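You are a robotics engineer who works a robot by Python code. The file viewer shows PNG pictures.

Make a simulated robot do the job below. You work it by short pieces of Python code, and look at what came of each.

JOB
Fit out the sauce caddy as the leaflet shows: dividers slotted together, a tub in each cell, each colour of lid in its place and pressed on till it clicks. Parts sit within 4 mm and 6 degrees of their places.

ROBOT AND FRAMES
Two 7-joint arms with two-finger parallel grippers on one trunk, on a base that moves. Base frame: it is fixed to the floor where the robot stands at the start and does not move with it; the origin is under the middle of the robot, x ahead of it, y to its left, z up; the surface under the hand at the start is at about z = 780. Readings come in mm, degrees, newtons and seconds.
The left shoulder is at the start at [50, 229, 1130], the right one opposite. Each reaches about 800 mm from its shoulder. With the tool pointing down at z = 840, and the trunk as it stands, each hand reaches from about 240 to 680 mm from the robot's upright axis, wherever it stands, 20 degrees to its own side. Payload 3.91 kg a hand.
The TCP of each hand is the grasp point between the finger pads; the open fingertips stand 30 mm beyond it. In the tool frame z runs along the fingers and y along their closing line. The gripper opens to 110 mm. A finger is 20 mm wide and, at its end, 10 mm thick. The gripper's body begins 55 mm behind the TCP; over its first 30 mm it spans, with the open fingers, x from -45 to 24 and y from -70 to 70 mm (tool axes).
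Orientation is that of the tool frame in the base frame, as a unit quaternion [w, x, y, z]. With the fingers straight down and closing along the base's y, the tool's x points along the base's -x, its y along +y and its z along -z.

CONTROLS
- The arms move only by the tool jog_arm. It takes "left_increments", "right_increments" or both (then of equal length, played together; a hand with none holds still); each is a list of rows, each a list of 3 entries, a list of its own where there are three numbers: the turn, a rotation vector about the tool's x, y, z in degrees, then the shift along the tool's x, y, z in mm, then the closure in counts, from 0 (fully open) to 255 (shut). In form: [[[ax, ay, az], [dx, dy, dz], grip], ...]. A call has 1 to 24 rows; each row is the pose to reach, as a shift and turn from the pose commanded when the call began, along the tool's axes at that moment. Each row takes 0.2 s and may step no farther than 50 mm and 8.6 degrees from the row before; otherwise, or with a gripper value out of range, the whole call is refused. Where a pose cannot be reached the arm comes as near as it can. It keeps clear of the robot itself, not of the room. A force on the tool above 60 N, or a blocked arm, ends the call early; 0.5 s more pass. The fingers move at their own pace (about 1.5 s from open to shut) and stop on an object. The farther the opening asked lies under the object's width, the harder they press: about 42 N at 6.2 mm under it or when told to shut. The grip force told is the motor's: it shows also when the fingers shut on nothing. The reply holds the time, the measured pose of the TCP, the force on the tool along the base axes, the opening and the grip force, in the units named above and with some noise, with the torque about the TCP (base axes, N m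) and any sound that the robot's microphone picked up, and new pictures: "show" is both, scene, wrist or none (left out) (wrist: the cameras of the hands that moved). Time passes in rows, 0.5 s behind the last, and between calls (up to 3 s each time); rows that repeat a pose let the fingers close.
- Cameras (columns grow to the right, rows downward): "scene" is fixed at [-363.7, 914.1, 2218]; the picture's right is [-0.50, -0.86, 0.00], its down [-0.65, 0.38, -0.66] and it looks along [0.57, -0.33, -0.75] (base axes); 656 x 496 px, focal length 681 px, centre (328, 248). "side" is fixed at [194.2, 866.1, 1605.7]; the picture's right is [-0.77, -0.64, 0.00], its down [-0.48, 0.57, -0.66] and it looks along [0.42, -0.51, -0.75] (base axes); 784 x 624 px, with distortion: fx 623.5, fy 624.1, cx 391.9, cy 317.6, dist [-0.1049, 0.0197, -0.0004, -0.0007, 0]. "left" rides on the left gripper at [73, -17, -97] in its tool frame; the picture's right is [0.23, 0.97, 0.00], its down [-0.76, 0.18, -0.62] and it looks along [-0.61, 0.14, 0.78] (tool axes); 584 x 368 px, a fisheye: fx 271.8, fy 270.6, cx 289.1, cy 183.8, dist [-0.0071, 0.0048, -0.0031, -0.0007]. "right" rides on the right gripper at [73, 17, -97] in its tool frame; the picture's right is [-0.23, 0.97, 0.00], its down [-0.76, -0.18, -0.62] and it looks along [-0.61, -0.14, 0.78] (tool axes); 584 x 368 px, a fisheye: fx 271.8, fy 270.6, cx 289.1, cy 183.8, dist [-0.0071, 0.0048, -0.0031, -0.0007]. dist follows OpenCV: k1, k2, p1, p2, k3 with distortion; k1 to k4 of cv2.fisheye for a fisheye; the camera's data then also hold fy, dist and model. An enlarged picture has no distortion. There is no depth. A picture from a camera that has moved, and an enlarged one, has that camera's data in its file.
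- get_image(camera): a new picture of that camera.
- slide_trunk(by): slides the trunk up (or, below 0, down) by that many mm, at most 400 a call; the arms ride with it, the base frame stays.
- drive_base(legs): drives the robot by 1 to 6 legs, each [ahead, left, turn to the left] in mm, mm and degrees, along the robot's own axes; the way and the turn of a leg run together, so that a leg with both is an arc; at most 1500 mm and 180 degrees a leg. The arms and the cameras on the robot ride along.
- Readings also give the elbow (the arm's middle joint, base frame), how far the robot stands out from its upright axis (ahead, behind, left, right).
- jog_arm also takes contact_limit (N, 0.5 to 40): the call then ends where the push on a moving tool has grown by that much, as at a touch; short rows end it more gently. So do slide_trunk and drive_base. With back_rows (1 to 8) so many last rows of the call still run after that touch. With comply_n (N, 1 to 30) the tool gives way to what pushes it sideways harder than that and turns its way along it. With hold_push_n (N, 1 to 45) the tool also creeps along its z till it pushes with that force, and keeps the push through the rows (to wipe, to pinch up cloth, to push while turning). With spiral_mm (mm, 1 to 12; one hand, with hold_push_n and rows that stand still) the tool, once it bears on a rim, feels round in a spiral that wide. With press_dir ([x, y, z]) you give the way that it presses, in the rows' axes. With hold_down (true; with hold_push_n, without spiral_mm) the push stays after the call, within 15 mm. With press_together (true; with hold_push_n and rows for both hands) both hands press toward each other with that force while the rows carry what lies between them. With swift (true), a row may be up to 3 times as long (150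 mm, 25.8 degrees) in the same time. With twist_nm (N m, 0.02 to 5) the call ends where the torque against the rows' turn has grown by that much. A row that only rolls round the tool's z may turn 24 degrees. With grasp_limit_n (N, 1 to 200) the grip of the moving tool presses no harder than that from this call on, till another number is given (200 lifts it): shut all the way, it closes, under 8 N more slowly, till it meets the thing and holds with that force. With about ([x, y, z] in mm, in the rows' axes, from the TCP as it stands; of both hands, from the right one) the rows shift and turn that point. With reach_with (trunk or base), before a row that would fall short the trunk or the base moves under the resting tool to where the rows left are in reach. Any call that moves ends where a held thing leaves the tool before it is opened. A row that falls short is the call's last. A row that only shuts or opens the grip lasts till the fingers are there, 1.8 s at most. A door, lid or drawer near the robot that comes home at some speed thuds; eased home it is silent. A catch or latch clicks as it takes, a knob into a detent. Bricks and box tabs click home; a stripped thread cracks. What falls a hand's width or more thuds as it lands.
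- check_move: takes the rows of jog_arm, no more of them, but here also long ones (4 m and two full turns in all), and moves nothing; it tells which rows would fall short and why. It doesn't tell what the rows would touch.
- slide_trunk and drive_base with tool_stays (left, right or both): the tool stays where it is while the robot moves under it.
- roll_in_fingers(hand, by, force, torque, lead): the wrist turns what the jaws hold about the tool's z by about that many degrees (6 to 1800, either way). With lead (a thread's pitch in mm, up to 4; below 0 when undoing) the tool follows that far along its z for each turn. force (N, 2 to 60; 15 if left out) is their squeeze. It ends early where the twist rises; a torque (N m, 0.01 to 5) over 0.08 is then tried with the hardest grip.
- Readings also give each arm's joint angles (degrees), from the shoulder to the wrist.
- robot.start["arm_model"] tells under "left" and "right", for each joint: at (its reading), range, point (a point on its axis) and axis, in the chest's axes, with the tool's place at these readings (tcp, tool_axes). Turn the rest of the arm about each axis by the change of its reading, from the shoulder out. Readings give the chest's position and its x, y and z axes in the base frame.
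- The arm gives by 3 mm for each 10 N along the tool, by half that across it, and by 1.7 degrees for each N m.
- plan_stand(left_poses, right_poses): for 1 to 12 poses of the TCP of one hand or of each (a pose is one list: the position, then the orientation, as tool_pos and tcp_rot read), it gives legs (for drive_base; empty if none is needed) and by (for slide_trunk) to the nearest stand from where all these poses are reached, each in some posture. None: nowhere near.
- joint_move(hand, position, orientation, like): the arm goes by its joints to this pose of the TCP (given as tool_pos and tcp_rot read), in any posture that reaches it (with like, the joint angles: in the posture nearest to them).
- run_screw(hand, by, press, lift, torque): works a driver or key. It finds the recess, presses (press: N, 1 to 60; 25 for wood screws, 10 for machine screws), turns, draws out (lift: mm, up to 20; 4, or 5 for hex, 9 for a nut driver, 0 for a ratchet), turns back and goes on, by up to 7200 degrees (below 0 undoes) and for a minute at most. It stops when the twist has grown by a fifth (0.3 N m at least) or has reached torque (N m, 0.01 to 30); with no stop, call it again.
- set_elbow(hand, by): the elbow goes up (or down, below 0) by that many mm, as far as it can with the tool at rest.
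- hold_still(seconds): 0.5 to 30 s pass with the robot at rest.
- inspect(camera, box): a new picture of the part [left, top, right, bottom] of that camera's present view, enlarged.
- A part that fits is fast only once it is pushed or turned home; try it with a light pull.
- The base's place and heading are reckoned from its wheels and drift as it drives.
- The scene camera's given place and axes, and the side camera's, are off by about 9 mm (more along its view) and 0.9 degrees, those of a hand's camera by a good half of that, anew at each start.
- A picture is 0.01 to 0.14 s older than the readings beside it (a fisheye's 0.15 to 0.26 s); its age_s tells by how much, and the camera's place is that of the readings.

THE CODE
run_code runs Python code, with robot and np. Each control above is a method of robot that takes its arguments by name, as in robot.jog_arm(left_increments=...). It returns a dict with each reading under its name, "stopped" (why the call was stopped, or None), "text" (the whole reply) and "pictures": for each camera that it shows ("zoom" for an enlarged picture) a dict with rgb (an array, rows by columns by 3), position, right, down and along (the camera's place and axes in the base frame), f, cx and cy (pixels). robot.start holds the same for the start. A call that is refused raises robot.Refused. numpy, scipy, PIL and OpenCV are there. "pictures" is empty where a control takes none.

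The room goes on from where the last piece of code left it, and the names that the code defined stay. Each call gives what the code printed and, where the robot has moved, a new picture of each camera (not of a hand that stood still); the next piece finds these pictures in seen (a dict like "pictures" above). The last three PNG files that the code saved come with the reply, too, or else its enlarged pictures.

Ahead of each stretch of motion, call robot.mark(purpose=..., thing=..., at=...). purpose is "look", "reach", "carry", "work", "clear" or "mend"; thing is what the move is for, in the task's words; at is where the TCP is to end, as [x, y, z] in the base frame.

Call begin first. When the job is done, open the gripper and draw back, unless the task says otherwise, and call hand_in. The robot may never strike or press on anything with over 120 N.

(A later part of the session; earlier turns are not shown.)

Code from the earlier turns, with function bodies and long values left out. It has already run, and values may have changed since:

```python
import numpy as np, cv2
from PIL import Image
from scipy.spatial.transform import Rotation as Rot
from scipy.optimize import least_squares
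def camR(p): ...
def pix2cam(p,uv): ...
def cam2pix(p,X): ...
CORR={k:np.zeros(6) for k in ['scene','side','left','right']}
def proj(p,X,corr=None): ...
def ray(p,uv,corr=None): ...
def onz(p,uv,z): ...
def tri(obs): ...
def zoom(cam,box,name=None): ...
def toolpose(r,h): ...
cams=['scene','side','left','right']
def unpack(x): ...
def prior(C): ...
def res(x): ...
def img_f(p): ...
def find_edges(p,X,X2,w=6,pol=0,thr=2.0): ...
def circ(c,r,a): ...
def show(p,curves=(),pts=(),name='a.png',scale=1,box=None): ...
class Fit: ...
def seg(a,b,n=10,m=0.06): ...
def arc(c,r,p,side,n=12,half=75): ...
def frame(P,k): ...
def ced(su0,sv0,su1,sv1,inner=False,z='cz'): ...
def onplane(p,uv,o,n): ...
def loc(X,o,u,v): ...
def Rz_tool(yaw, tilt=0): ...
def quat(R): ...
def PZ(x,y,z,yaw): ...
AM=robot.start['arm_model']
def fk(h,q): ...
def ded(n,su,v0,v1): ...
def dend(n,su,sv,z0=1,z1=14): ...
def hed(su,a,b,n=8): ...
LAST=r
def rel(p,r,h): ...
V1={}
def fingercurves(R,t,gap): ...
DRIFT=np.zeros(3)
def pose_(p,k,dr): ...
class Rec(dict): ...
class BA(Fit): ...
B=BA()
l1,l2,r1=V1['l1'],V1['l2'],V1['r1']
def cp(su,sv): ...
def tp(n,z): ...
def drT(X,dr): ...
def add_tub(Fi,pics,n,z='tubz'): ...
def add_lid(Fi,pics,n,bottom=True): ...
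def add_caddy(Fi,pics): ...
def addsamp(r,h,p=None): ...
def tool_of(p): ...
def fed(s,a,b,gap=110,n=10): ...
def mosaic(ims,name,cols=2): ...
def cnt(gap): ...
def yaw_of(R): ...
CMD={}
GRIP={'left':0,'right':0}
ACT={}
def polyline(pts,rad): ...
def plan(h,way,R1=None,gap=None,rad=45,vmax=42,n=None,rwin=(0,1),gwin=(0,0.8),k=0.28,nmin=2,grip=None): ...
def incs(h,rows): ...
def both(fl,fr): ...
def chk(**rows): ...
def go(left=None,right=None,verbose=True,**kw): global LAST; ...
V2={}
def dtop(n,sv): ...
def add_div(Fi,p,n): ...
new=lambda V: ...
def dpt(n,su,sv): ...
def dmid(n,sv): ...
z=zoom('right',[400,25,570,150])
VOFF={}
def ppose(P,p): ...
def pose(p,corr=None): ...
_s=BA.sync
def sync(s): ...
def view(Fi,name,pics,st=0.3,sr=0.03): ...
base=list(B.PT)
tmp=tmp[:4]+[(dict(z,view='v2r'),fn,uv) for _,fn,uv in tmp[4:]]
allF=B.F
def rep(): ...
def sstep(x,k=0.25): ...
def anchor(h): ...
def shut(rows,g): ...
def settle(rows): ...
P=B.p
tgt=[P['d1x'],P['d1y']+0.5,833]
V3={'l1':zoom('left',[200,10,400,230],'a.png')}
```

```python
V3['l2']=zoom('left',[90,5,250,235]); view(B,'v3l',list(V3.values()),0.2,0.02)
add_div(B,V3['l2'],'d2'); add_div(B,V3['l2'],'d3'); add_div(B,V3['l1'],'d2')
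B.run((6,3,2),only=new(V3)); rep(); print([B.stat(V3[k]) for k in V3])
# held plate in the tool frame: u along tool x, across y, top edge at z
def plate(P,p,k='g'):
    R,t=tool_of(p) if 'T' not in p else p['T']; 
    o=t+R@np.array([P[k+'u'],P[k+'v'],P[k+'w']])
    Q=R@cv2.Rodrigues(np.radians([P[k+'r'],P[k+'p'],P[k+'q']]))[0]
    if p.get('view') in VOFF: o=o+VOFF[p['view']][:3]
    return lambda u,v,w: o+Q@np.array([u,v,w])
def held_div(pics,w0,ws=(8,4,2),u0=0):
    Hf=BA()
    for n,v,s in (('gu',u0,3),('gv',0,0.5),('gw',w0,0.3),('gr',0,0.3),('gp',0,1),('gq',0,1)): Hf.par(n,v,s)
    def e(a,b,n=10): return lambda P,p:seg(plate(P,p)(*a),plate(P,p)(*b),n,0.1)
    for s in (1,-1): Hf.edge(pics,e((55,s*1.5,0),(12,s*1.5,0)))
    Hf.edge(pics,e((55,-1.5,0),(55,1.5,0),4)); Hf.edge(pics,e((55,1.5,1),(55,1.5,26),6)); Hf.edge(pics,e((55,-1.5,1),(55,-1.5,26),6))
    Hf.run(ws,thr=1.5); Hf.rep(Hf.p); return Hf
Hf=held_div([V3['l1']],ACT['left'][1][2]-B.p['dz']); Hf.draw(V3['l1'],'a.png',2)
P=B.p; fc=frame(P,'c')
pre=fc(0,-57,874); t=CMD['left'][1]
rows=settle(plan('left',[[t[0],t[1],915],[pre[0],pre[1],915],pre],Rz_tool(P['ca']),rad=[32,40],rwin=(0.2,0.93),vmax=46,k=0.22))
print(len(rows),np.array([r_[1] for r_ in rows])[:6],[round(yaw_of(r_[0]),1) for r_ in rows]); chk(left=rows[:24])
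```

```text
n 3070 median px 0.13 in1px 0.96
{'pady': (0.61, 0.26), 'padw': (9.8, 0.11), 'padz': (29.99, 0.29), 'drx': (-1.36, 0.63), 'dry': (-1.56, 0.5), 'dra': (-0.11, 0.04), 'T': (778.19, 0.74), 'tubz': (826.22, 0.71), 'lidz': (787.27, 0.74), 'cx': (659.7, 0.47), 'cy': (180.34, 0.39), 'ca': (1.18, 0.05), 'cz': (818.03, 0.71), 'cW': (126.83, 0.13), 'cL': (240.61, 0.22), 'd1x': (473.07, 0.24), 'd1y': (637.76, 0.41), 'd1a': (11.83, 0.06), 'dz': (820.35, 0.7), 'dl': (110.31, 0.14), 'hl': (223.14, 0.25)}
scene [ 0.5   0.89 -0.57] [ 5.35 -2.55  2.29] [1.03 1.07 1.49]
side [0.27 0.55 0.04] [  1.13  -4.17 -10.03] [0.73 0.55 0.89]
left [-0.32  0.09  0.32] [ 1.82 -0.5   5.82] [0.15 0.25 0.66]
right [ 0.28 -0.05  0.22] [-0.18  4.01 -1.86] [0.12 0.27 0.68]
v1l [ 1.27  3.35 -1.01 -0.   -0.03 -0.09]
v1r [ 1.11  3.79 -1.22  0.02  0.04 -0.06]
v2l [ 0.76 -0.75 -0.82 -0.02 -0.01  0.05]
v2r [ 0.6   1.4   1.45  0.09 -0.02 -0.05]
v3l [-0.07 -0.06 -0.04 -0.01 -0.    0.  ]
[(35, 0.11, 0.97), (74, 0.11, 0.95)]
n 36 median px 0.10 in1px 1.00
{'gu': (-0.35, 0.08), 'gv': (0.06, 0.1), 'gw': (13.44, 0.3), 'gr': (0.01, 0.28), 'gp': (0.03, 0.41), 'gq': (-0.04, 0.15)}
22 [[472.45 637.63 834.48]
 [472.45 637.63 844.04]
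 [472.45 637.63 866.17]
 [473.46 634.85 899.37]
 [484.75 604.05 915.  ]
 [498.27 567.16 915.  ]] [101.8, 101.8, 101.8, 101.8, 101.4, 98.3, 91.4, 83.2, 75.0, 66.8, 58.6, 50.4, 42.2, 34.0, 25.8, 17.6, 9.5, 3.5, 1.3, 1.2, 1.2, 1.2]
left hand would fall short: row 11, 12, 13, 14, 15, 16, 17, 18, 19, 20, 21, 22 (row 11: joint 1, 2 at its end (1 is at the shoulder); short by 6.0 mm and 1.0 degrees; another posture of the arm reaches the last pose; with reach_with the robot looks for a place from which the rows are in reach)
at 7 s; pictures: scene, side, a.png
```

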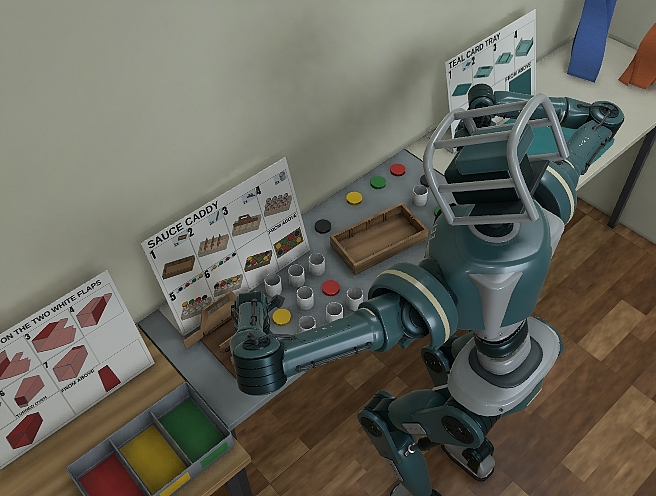

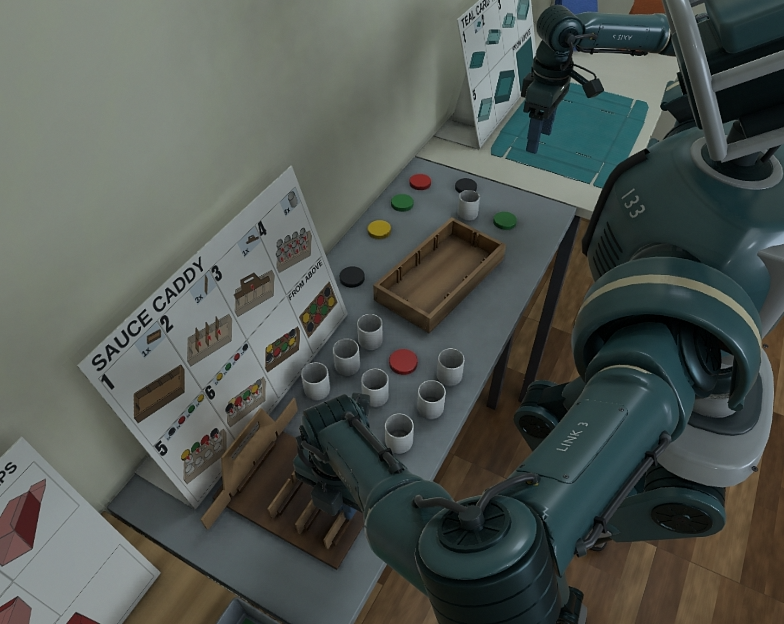

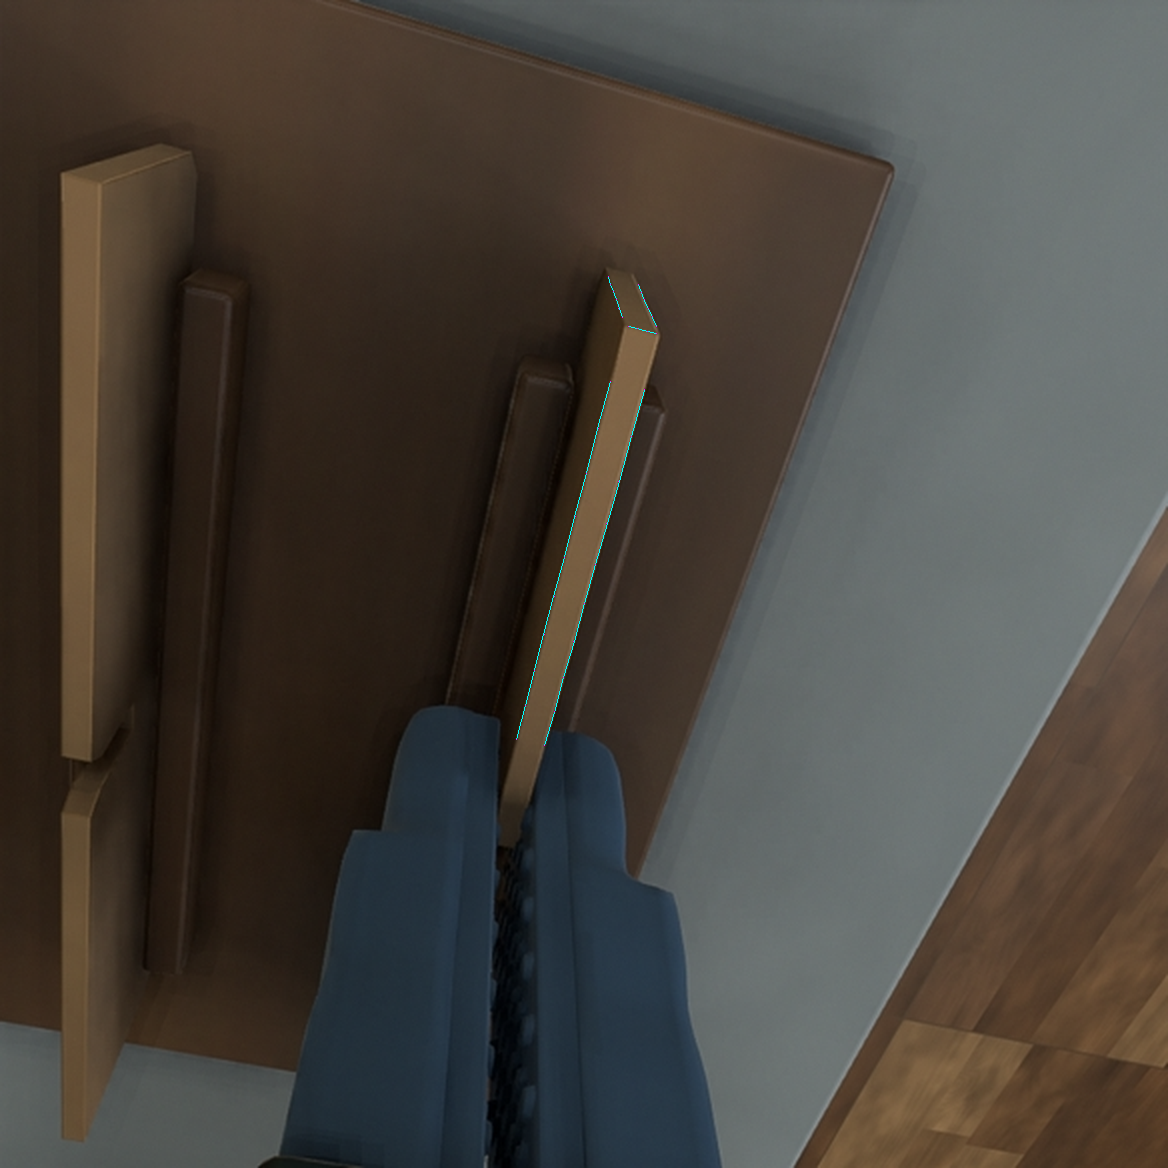

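```python
CH_R=Rot.from_euler('z',15.2,degrees=True).as_matrix(); CH_t=np.array([240.6,178.5,1130.5])
def fkw(h,q):
    R,t,pts,ax=fk(h,q); return CH_R@R,CH_R@t+CH_t,pts@CH_R.T+CH_t
def ik(h,R,t,q0,ez=None):
    lo,hi=np.array(AM[h]['range']).T
    def f(q):
        R_,t_,pts=fkw(h,q); r=[t_-t,np.degrees(Rot.from_matrix(R_@R.T).as_rotvec())*3,(q-q0)*1e-3]
        if ez is not None: r.append([(pts[3][2]-ez)*0.1])
        return np.concatenate(r)
    s=least_squares(f,np.clip(q0,lo+1,hi-1),bounds=(lo,hi)); return s.x,np.linalg.norm(s.fun[:6])
qn=np.array(LAST['left_joint angles']); print(fkw('left',qn)[1],ACT['left'][1])
np.set_printoptions(precision=1)
for zs in (900,940):
  qs,e=ik('left',CMD['left'][0],np.r_[t[:2],zs],np.array([-34,106,14,120,90,-65,123.])); print('start',qs,e)
  for ez in (1050,1120,1180):
    qe,e=ik('left',Rz_tool(1.2),np.array([pre[0],pre[1],zs]),np.array([90,10,-80,70,90,-95,50.]),ez); print(' end',ez,qe,round(e,2))
    tr=[fkw('left',qs+(qe-qs)*s) for s in np.linspace(0,1,9)]
    print('   ',[(np.round(t_).astype(int).tolist(),int(np.degrees(np.arccos(-R_[2,2])))) for R_,t_,_ in tr])
```

```text
[473.42 636.26 834.92] [473.33 637.63 833.77]
start [-27.4 102.7  12.8 121.3  92.  -71.3 121.9] 9.196546657984424e-06
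 end 1050 [ 73.3 -15.2 -78.5  70.4  69.3 -99.   68.3] 0.0
code29:19: RuntimeWarning: invalid value encountered in arccos
  print('   ',[(np.round(t_).astype(int).tolist(),int(np.degrees(np.arccos(-R_[2,2])))) for R_,t_,_ in tr])
Traceback (most recent call last):
  File "code29", line 19, in <module>
    print('   ',[(np.round(t_).astype(int).tolist(),int(np.degrees(np.arccos(-R_[2,2])))) for R_,t_,_ in tr])
                                                    ~~~^^^^^^^^^^^^^^^^^^^^^^^^^^^^^^^^^
ValueError: cannot convert float NaN to integer
at 7 s; pictures: none, as the robot has not moved
```

```python
def tilt(R): return float(np.degrees(np.arccos(np.clip(-R[2,2],-1,1))))
def jpath(h,qs,qe,n=9):
    return [(np.round(t_).astype(int).tolist(),int(tilt(R_))) for R_,t_,_ in [fkw(h,qs+(qe-qs)*s) for s in np.linspace(0,1,n)]]
zs=900
qs,e=ik('left',CMD['left'][0],np.r_[t[:2],zs],np.array([-34,106,14,120,90,-65,123.])); print('start',qs,e)
for name,tg,yw in [('caddy',[pre[0],pre[1],915],1.2),('mid',[560,400,920],50),('near',[490,580,915],90),('same',[473,637,915],101)]:
  for ez in (1050,1120,1180):
    qe,e=ik('left',Rz_tool(yw),np.array(tg),np.array([90,40,-80,90,90,-95,50.]),ez); print(name,ez,qe,round(e,2))
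    print('   ',jpath('left',qs,qe))
```

```text
start [-27.4 102.7  12.8 121.3  92.  -71.3 121.9] 9.196546657984424e-06
caddy 1050 [  73.1  -15.8  -75.4   70.8   67.8 -102.    68.1] 0.0
    [([472, 638, 900], 0), ([466, 661, 867], 7), ([481, 641, 821], 16), ([521, 581, 783], 25), ([577, 492, 771], 32), ([627, 388, 789], 34), ([659, 285, 828], 29), ([667, 194, 873], 17), ([661, 123, 915], 0)]
caddy 1120 [ 88.1 -14.2 -92.8  70.8  89.1 -87.2  71.1] 0.0
    [([472, 638, 900], 0), ([470, 652, 867], 10), ([494, 620, 826], 22), ([544, 548, 800], 33), ([601, 449, 803], 41), ([643, 342, 830], 42), ([660, 243, 866], 35), ([660, 168, 894], 20), ([661, 123, 915], 0)]
caddy 1180 [ 100.9  -16.5 -107.6   70.8  107.3  -74.4   69.2] 0.0
    [([472, 638, 900], 0), ([473, 642, 867], 13), ([506, 598, 831], 28), ([563, 513, 816], 41), ([618, 405, 833], 49), ([648, 292, 867], 49), ([651, 199, 896], 40), ([647, 141, 908], 23), ([661, 123, 915], 0)]
mid 1050 [  69.7   40.   -71.6  121.7   79.3 -102.2  112.9] 0.0
    [([472, 638, 900], 0), ([459, 639, 890], 3), ([457, 623, 877], 7), ([469, 592, 866], 12), ([488, 553, 862], 15), ([511, 509, 868], 16), ([532, 466, 881], 14), ([548, 428, 899], 9), ([560, 400, 920], 0)]
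mid 1120 [ 87.6  42.  -91.5 121.7  86.9 -88.3 114.6] 0.0
    [([472, 638, 900], 0), ([461, 636, 890], 4), ([465, 615, 877], 10), ([482, 577, 869], 16), ([504, 531, 869], 20), ([526, 483, 878], 21), ([542, 441, 891], 18), ([552, 411, 906], 11), ([560, 400, 920], 0)]
mid 1180 [ 102.9   40.  -108.5  121.7   93.2  -76.3  114.6] 0.0
    [([472, 638, 900], 0), ([464, 632, 889], 6), ([473, 604, 876], 13), ([495, 558, 870], 20), ([520, 504, 875], 25), ([540, 451, 887], 26), ([550, 409, 900], 22), ([554, 390, 910], 13), ([560, 400, 920], 0)]
near 1050 [  34.5   71.4  -33.1  126.3   79.3 -101.3  120.5] 0.0
    [([472, 638, 900], 0), ([463, 643, 902], 0), ([456, 644, 902], 0), ([454, 640, 901], 1), ([455, 632, 900], 1), ([460, 621, 901], 2), ([468, 608, 903], 2), ([478, 595, 907], 1), ([490, 580, 915], 0)]
near 1120 [ 81.4  78.9 -86.  126.3  86.  -87.4 122.3] 0.0
    [([472, 638, 900], 0), ([460, 646, 902], 0), ([453, 646, 901], 1), ([452, 639, 898], 3), ([456, 627, 896], 4), ([463, 613, 896], 5), ([472, 599, 899], 4), ([482, 587, 906], 3), ([490, 580, 915], 0)]
near 1180 [ 128.7   74.1 -138.5  126.3   91.7  -75.4  122.5] 0.0
    [([472, 638, 900], 0), ([458, 645, 898], 2), ([453, 637, 892], 5), ([458, 619, 885], 9), ([468, 596, 882], 11), ([480, 575, 884], 12), ([489, 563, 891], 10), ([492, 564, 901], 6), ([490, 580, 915], 0)]
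same 1050 [  11.8   74.4   -8.2  121.6   78.9 -101.3  119. ] 0.0
    [([472, 638, 900], 0), ([467, 645, 904], 0), ([462, 651, 906], 0), ([459, 653, 908], 0), ([458, 654, 909], 0), ([459, 652, 909], 0), ([462, 648, 910], 0), ([467, 643, 912], 0), ([473, 637, 915], 0)]
same 1120 [ 62.9  86.3 -67.1 121.6  86.4 -87.4 120.8] 0.0
    [([472, 638, 900], 0), ([463, 650, 904], 0), ([456, 657, 907], 0), ([452, 659, 907], 0), ([451, 658, 907], 0), ([454, 654, 907], 1), ([459, 648, 908], 1), ([465, 642, 910], 0), ([473, 637, 915], 0)]
same 1180 [ 139.2   83.7 -147.   121.5   89.9  -80.8  121.1] 0.51
    [([472, 638, 900], 0), ([457, 655, 903], 0), ([447, 660, 901], 2), ([446, 654, 895], 4), ([451, 644, 891], 6), ([460, 632, 891], 7), ([468, 625, 895], 6), ([474, 626, 903], 3), ([473, 637, 915], 0)]
at 7 s; pictures: none, as the robot has not moved
```

```python
np.set_printoptions(precision=2)
robot.mark(purpose='carry',thing='first short divider',at=[float(v) for v in fc(0,-57,831.5)])
t=CMD['left'][1]
r=go(left=plan('left',[[t[0]+0.4,t[1],910]],n=5,k=0.35))
qs=np.array(r['left_joint angles'])
for tg,yw,ez in [([500,550,915],85,1060),([500,550,915],85,1090),([515,510,915],75,1070)]:
    qe,e=ik('left',Rz_tool(yw),np.array(tg),np.array([60,60,-60,120,85,-95,120.]),ez); print(tg,ez,qe,round(e,2)); print('   ',jpath('left',qs,qe))
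```

```text
left t 8.4 n 5 pos [472.19 636.67 911.27] err [-0.65 -0.96  1.27] roterr [-0.3  -0.22  0.09] F [0.2, 0.1, 0.3] M [0.02, 0.01, 0.0] gap 1.9 42.0 q [-25, 101, 13, 122, 92, -74, 122]
STOP: None | ["left joints allow a turn about the tool's z of: [290.0, -50.0]"]
[500, 550, 915] 1060 [ 49.22  69.45 -49.52 127.66  80.37 -99.26 122.34] 0.0
    [([471, 636, 909], 0), ([461, 639, 908], 0), ([455, 636, 905], 1), ([454, 628, 902], 2), ([458, 615, 899], 3), ([466, 600, 898], 4), ([476, 583, 901], 3), ([488, 566, 906], 2), ([500, 550, 915], 0)]
[500, 550, 915] 1090 [ 64.51  72.54 -67.08 127.66  83.2  -93.32 123.21] 0.0
    [([471, 636, 909], 0), ([461, 639, 908], 0), ([455, 636, 905], 2), ([456, 626, 901], 3), ([460, 612, 898], 4), ([469, 596, 898], 5), ([479, 578, 900], 4), ([490, 563, 906], 3), ([500, 550, 915], 0)]
[515, 510, 915] 1070 [ 63.59  63.88 -65.53 128.03  81.34 -97.27 120.94] 0.0
    [([471, 636, 909], 0), ([460, 638, 906], 1), ([455, 630, 900], 3), ([457, 615, 894], 5), ([465, 595, 890], 7), ([477, 572, 891], 7), ([490, 548, 895], 6), ([503, 527, 903], 4), ([515, 510, 915], 0)]
at 8 s; pictures: scene, left, side
```

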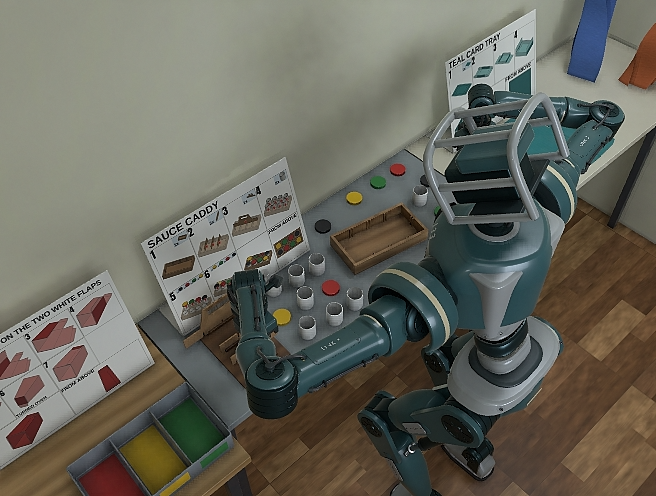

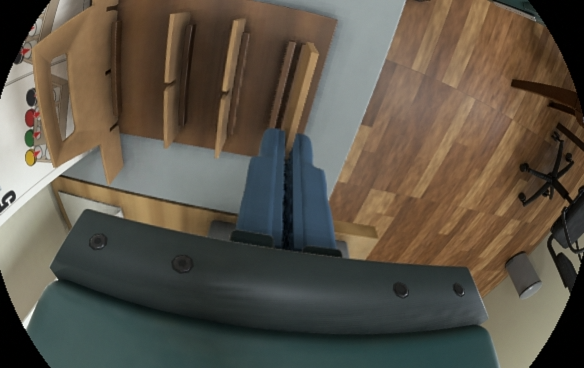

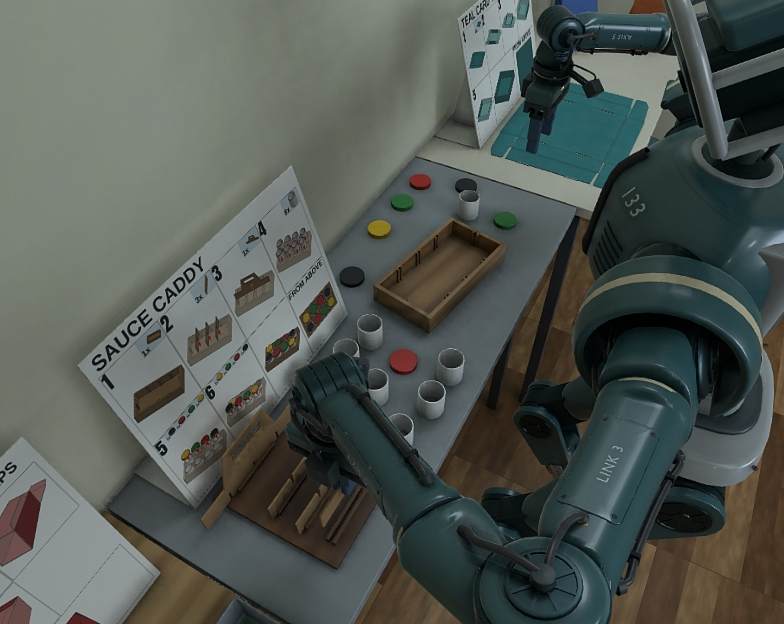

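```python
tg=[500,550,915]; qe,e=ik('left',Rz_tool(85),np.array(tg),np.array([60,60,-60,120,85,-95,120.]),1070)
r=robot.joint_move(hand='left',position=tg,orientation=quat(Rz_tool(85)),like=[float(v) for v in qe]); LAST=r; print(r['text'])
p=dict(robot.get_image(camera='left')['pictures']['left'],cam='left'); ACT['left']=tool_of(p); print(ACT['left'][1],yaw_of(ACT['left'][0]))
CMD['left']=(Rz_tool(85),np.array(tg,float))
rows=settle(plan('left',[[pre[0],pre[1],915],pre],Rz_tool(P['ca']),rad=40,rwin=(0,0.92),vmax=46,k=0.22))
print(len(rows)); chk(left=rows)
```

```text
t: 11.6
left_tool_pos: [500.1, 550.7, 915.9]
left_tcp_rot: [-0.001, -0.676, 0.737, 0.0]
left_wrist_force: [0.2, 0.1, 1.1]
left_wrist_torque: [0.03, 0.0, 0.03]
left_finger_gap: 1.9
left_finger_force: 41.7
left_joint angles: [51.5, 70.3, -52.5, 127.4, 80.7, -97.9, 122.3]
left_elbow: [250.4, 715.8, 1063.4]
right_tool_pos: [639.6, -88.4, 985.3]
right_tcp_rot: [0.0, -0.087, 0.996, 0.001]
right_wrist_force: [-0.4, -0.4, -0.2]
right_wrist_torque: [-0.02, 0.0, -0.01]
right_finger_gap: 63.1
right_finger_force: 0.0
right_joint angles: [93.0, 89.0, -83.7, 128.8, -84.1, 97.1, -134.7]
right_elbow: [452.4, -322.6, 1136.1]
trunk travel left (down, up): [-350.0, 153.0]
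robot x, y, heading: [243.5, 177.3, 14.9]
stands out: [409.0, 295.0, 584.0, 601.0]
chest position: [241.1, 177.3, 1132.0]
chest axes: [[0.965, 0.2621, 0.0], [-0.2621, 0.965, 0.0], [0.0, 0.0, 1.0]]
[500.49 552.51 914.35] 85.09037644078516
15
every row is in reach
at 12 s; pictures: scene, left, side
```

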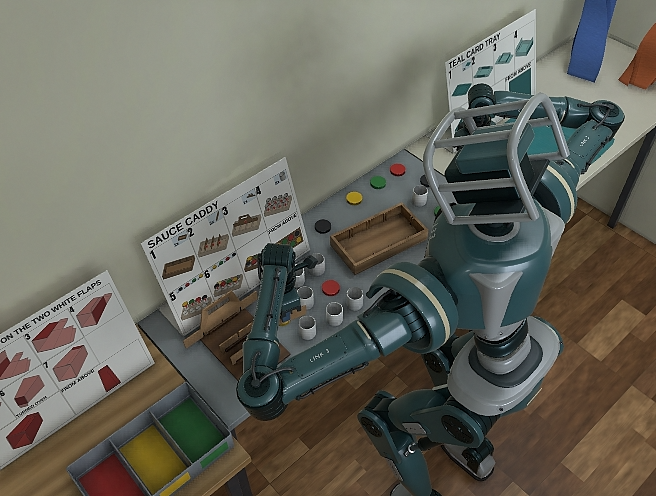

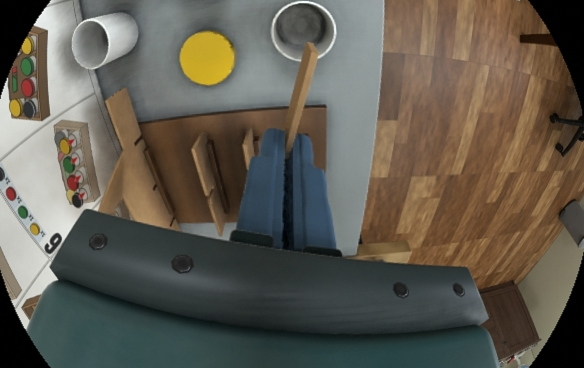

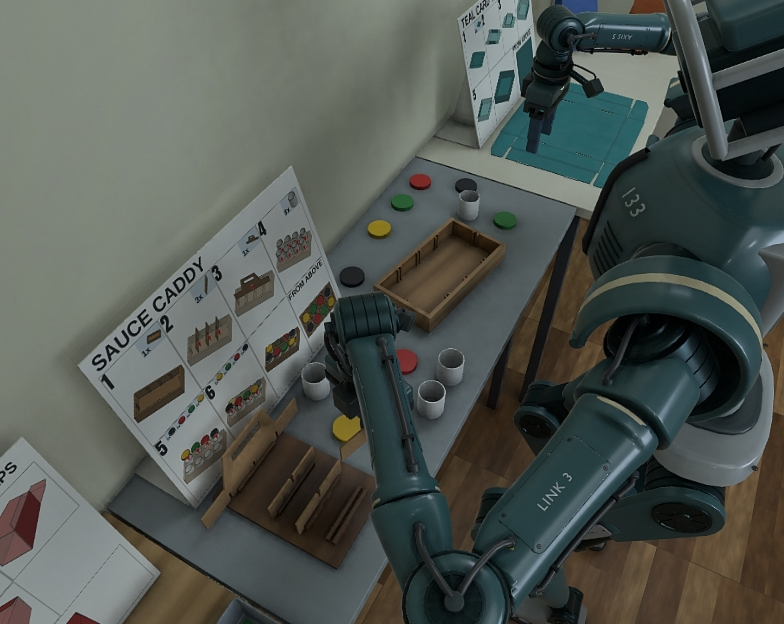

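```python
r=go(left=rows)
V4={'l1':zoom('left',[215,0,395,200],'a.png'),'l2':zoom('left',[330,0,530,200],'b.png'),'r1':zoom('right',[400,25,570,150],'c.png')}
```

```text
left t 14.8 n 15 pos [661.96 124.21 873.79] err [ 1.09  0.86 -0.21] roterr [ 0.05 -0.42 -0.01] F [0.6, -0.3, -0.1] M [0.0, 0.01, -0.01] gap 1.9 42.1 q [77, -14, -88, 70, 76, -91, 70]
STOP: None | ["left joints allow a turn about the tool's z of: [240.0, -110.0]"]
at 15 s; pictures: scene, left, side, a.png, b.png, c.png
```

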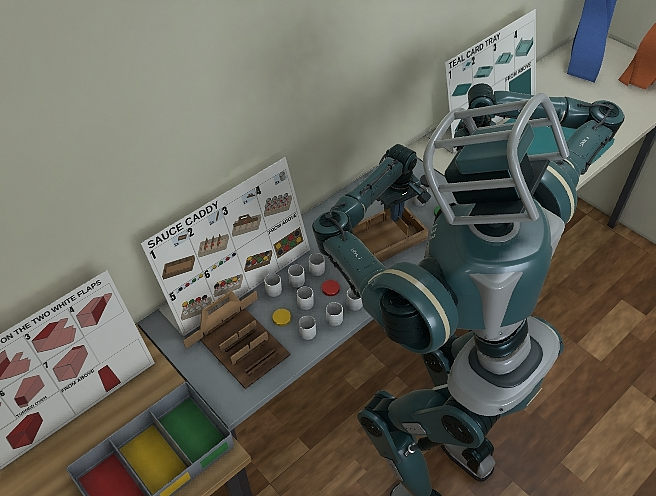

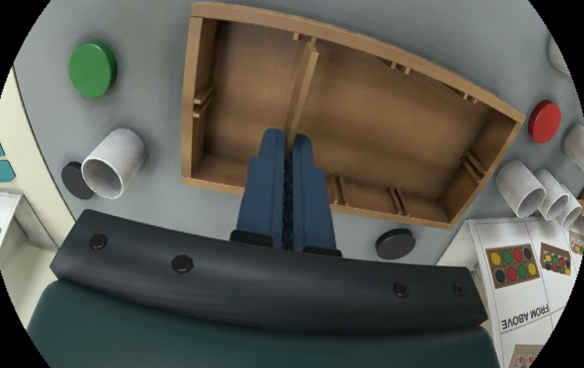

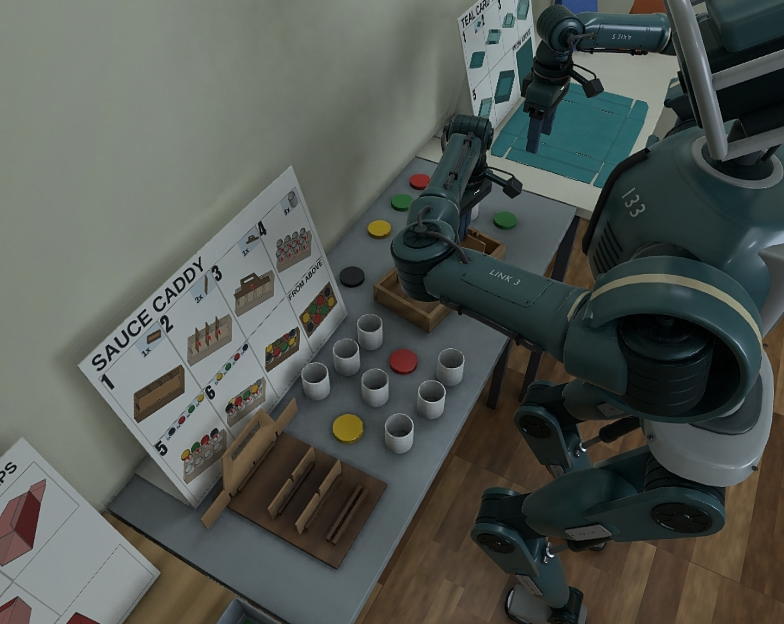

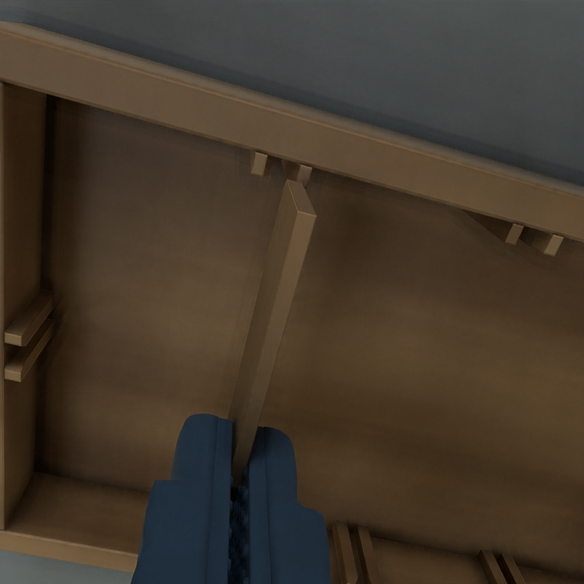

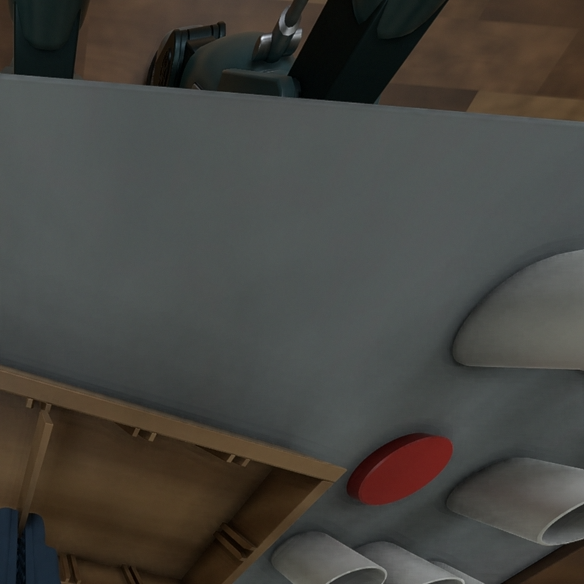

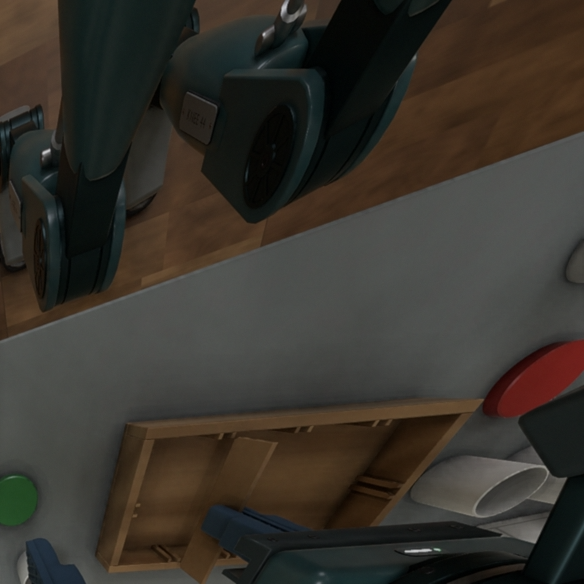

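```python
V4['l2']=zoom('left',[170,0,350,215]); V4['l3']=zoom('left',[320,100,470,240]); V4['l4']=zoom('left',[380,50,535,230]); V4['l5']=zoom('left',[55,30,165,210])
V4['r2']=zoom('right',[405,25,500,150])
view(B,'v4l',[V4[k] for k in V4 if k[0]=='l'],0.4,0.03); view(B,'v4r',[V4['r1'],V4['r2']],0.2,0.02)
B.par('pitch',57,0.3); B.par('ro',5.9,0.5); B.par('rg',3.3,0.5); B.par('rd',4,0.5)
def rib(su,k,side,what):
    def fn(P,p):
        f=frame(P,'c'); w=P['cW']/2-P['cw']; v=k*P['pitch']; z=P['cz']
        if what=='o': return seg(f(su*w,v+side*P['ro'],z),f(su*(w-P['rd']),v+side*P['ro'],z),3,0.25)
        if what=='i': return seg(f(su*w,v+side*P['rg'],z),f(su*(w-P['rd']),v+side*P['rg'],z),3,0.25)
        return seg(f(su*(w-P['rd']),v+side*P['rg'],z),f(su*(w-P['rd']),v+side*P['ro'],z),2,0.3)
    return fn
def add_ribs(Fi,p,sus,ks):
    for su in sus:
        for k in ks:
            for side in (1,-1):
                for what in 'oie': Fi.edge([p],rib(su,k,side,what),tag='rib')
add_caddy(B,[V4[k] for k in ('l1','l2','l3','l4','r1','r2')]); add_ribs(B,V4['l1'],[-1],[-1,0]); add_ribs(B,V4['l3'],[1],[0,1]); add_ribs(B,r1,[1,-1],[-1,0,1])
add_lid(B,[V4['l5']],'g2'); add_tub(B,[V4['l5']],'t0'); add_lid(B,[V4['r1']],'r2')
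for f in B.F:
    if new(V4)(f): X_,X2_=f['fn'](B.p,f['p']); f['uv'],f['n'],f['ok']=find_edges(f['p'],X_,X2_,4)
mosaic([B.draw(V4[k],'c.png',1) for k in ('l1','l2','l3','l5','r2','l4')],'c.png',3)
```

```text
at 15 s; pictures: c.png
```

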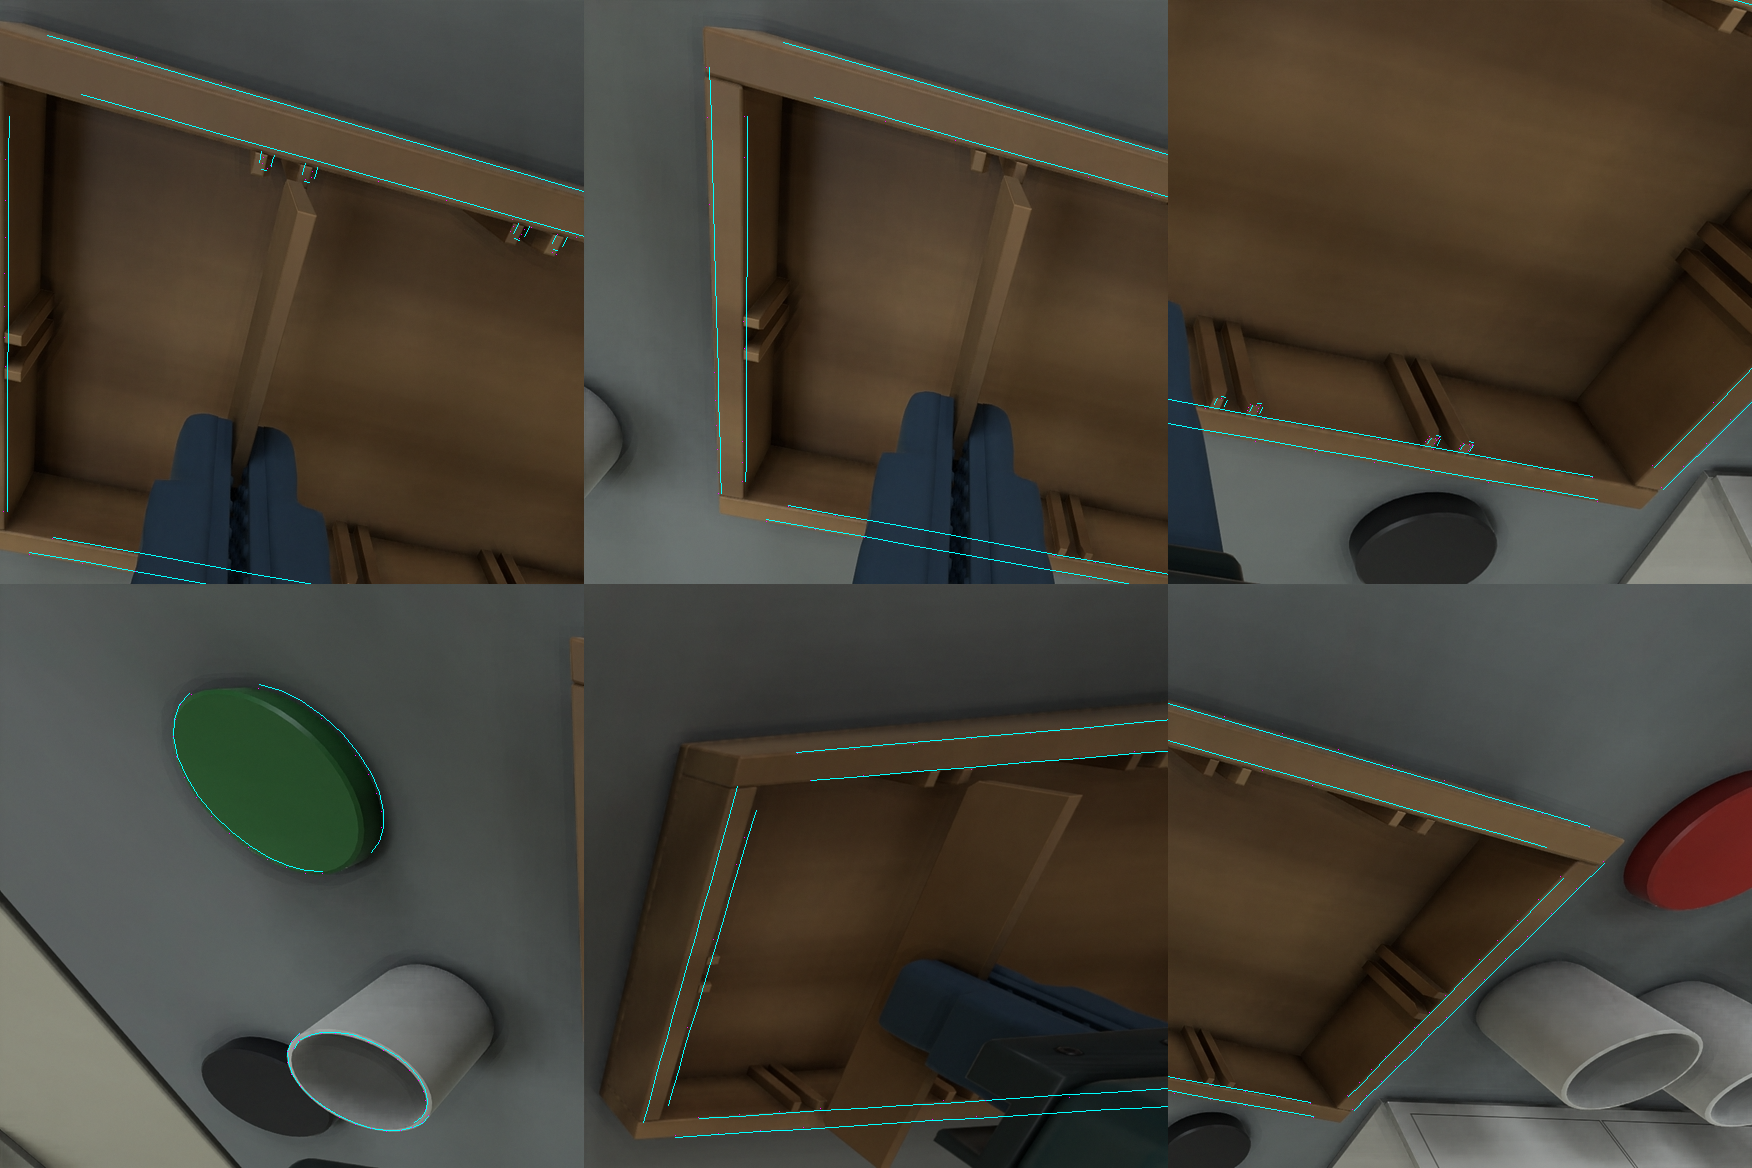

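```python
for v in ('v4l','v4r'):
    for i in range(6): B.sig[f'{v}_{i}']=1.2 if i<3 else 0.1
allF=B.F; B.F=[f for f in allF if not(new(V4)(f) and f['tag']=='rib')]
B.run((9,4),only=new(V4),free=[f'{v}_{i}' for v in ('v4l','v4r') for i in range(6)],thr=1.5); B.F=allF
B.run((3,2),only=lambda f:new(V4)(f) or f['tag']=='rib',thr=1.5); rep(); B.rep(['pitch','ro','rg','rd','cw']); print([B.stat(V4[k]) for k in V4])
mosaic([B.draw(V4[k],'c.png',1) for k in ('l1','l2','l3','l5','r2','l4')],'c.png',3)
Hf=held_div([V4['l1'],V4['l2']],13.44)
```

```text
n 3535 median px 0.14 in1px 0.93
n 3597 median px 0.14 in1px 0.96
{'pady': (0.45, 0.24), 'padw': (9.62, 0.1), 'padz': (30.02, 0.29), 'drx': (-0.94, 0.53), 'dry': (-2.19, 0.43), 'dra': (-0.1, 0.03), 'T': (778.38, 0.71), 'tubz': (826.36, 0.68), 'lidz': (787.45, 0.71), 'cx': (660.05, 0.4), 'cy': (179.9, 0.34), 'ca': (1.24, 0.04), 'cz': (818.17, 0.68), 'cW': (126.85, 0.11), 'cL': (240.88, 0.2), 'd1x': (473.06, 0.23), 'd1y': (637.37, 0.39), 'd1a': (11.87, 0.05), 'dz': (820.48, 0.67), 'dl': (110.32, 0.13), 'hl': (223.19, 0.23)}
scene [ 0.51  0.89 -0.53] [ 5.23 -2.65  1.63] [0.98 1.05 1.32]
side [0.26 0.55 0.09] [  1.02  -3.96 -10.53] [0.68 0.54 0.79]
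left [-0.3   0.08  0.36] [ 1.95 -0.72  5.48] [0.13 0.23 0.62]
right [ 0.27 -0.09  0.25] [-0.32  4.21 -2.  ] [0.11 0.27 0.64]
v1l [ 1.75  3.02 -0.94 -0.02 -0.   -0.09]
v1r [ 1.46  3.63 -1.16 -0.    0.06 -0.06]
v2l [ 0.74 -0.78 -0.86 -0.02 -0.01  0.05]
v2r [ 1.07  0.88  1.37  0.1  -0.03 -0.05]
v3l [-0.08 -0.08 -0.07 -0.01 -0.    0.  ]
v4l [-0.43  0.72  0.14 -0.06 -0.06 -0.05]
v4r [ 0.13  0.92  0.71  0.02 -0.07 -0.03]
{'pitch': (57.15, 0.06), 'ro': (5.97, 0.03), 'rg': (3.47, 0.03), 'rd': (4.03, 0.05), 'cw': (7.71, 0.02)}
[(63, 0.45, 0.89), (47, 0.49, 0.87), (111, 0.14, 0.91), (56, 0.42, 0.95), (52, 0.36, 0.85), (57, 0.23, 0.96), (47, 0.21, 0.91)]
n 71 median px 0.67 in1px 0.86
{'gu': (-0.46, 0.07), 'gv': (-0.11, 0.1), 'gw': (13.51, 0.29), 'gr': (0.22, 0.27), 'gp': (-0.31, 0.37), 'gq': (-0.17, 0.15)}
at 15 s; pictures: c.png
```

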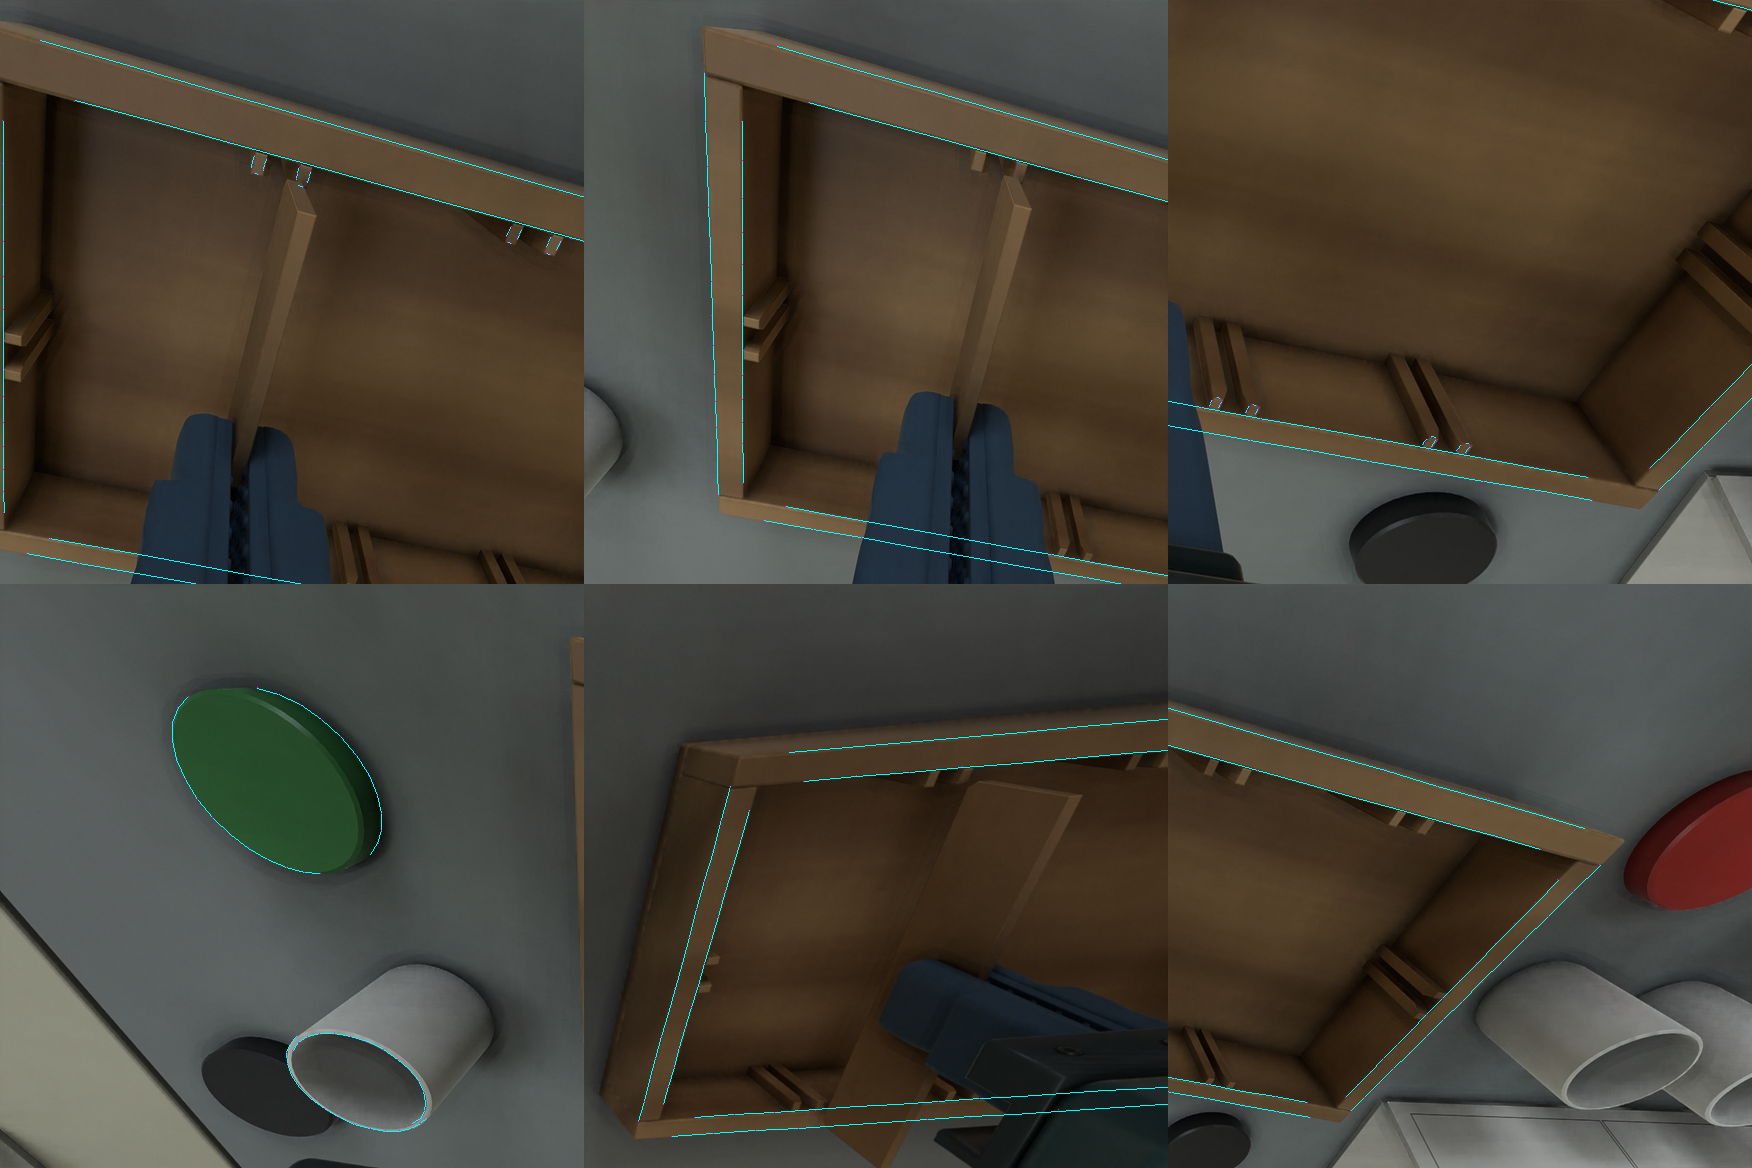

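```python
def true_tool(p):
    R,t=tool_of(p); o=VOFF.get(p.get('view'),np.zeros(6)); Q=cv2.Rodrigues(np.radians(o[3:]))[0]; c=pose_(p,CORR[p['cam']],DRIFT)[1]
    return Q@R, c+o[:3]+Q@(t-c)
def plate(P,p,k='g'):
    R,t=true_tool(p); o=t+R@np.array([P[k+'u'],P[k+'v'],P[k+'w']]); Q=R@cv2.Rodrigues(np.radians([P[k+'r'],P[k+'p'],P[k+'q']]))[0]
    return lambda u,v,w: o+Q@np.array([u,v,w])
def goal(h,p,G,Rd,td):
    """commanded pose that brings the held thing (pose G in the tool) to Rd, td"""
    R,t=true_tool(p); to=t+R@np.array([G['gu'],G['gv'],G['gw']]); Ro=R@cv2.Rodrigues(np.radians([G.get('gr',0),G.get('gp',0),G.get('gq',0)]))[0]
    dR=Rd@Ro.T; dt=td+dR@(t-to)-t
    print('correction',dt,np.degrees(Rot.from_matrix(dR).as_rotvec()))
    return dR@CMD[h][0],CMD[h][1]+dt
Hf=held_div([V4['l1'],V4['l2']],13.44); P=B.p; fc=frame(P,'c')
Rg,tg=goal('left',V4['l1'],Hf.p,Rz_tool(P['ca']),fc(0,-57.1,P['cz']))
def insert_rows(h,Rg,tg,ztop,over=1.0,step=5.0):
    R0,t0=CMD[h]; rows=[]; 
    for s in (0.6,1.0):
        rows.append((Rot.from_rotvec(Rot.from_matrix(Rg@R0.T).as_rotvec()*s).as_matrix()@R0, np.r_[t0[:2]+(tg[:2]-t0[:2])*s, t0[2]+(ztop-t0[2])*s*s],GRIP[h]))
    n=int(np.ceil((ztop-tg[2]+over)/step))
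    for z in np.linspace(ztop,tg[2]-over,n+1)[1:]: rows.append((Rg,np.r_[tg[:2],z],GRIP[h]))
    return rows
robot.mark(purpose='carry',thing='first short divider',at=[float(v) for v in tg])
r=go(left=insert_rows('left',Rg,tg,tg[2]+38),contact_limit=8)
V5={'l1':zoom('left',[215,0,395,200],'a.png'),'r2':zoom('right',[405,25,500,150],'b.png')}
```

```text
n 71 median px 0.65 in1px 0.87
{'gu': (-0.32, 0.07), 'gv': (0.05, 0.1), 'gw': (13.5, 0.29), 'gr': (0.21, 0.27), 'gp': (-0.22, 0.37), 'gq': (-0.2, 0.15)}
correction [ -0.63  -2.05 -42.31] [ 0.22  0.7  -0.08]
left t 17.3 n 10 pos [659.96 121.41 832.51] err [-0.29  0.11  1.83] roterr [-0.17 -0.45  0.27] F [-1.4, 1.9, 6.9] M [0.08, -0.16, -0.04] gap 1.9 42.3 q [72, -15, -90, 66, 73, -88, 68]
STOP: None | ["left joints allow a turn about the tool's z of: [240.0, -110.0]"]
at 17 s; pictures: scene, left, side, a.png, b.png
```

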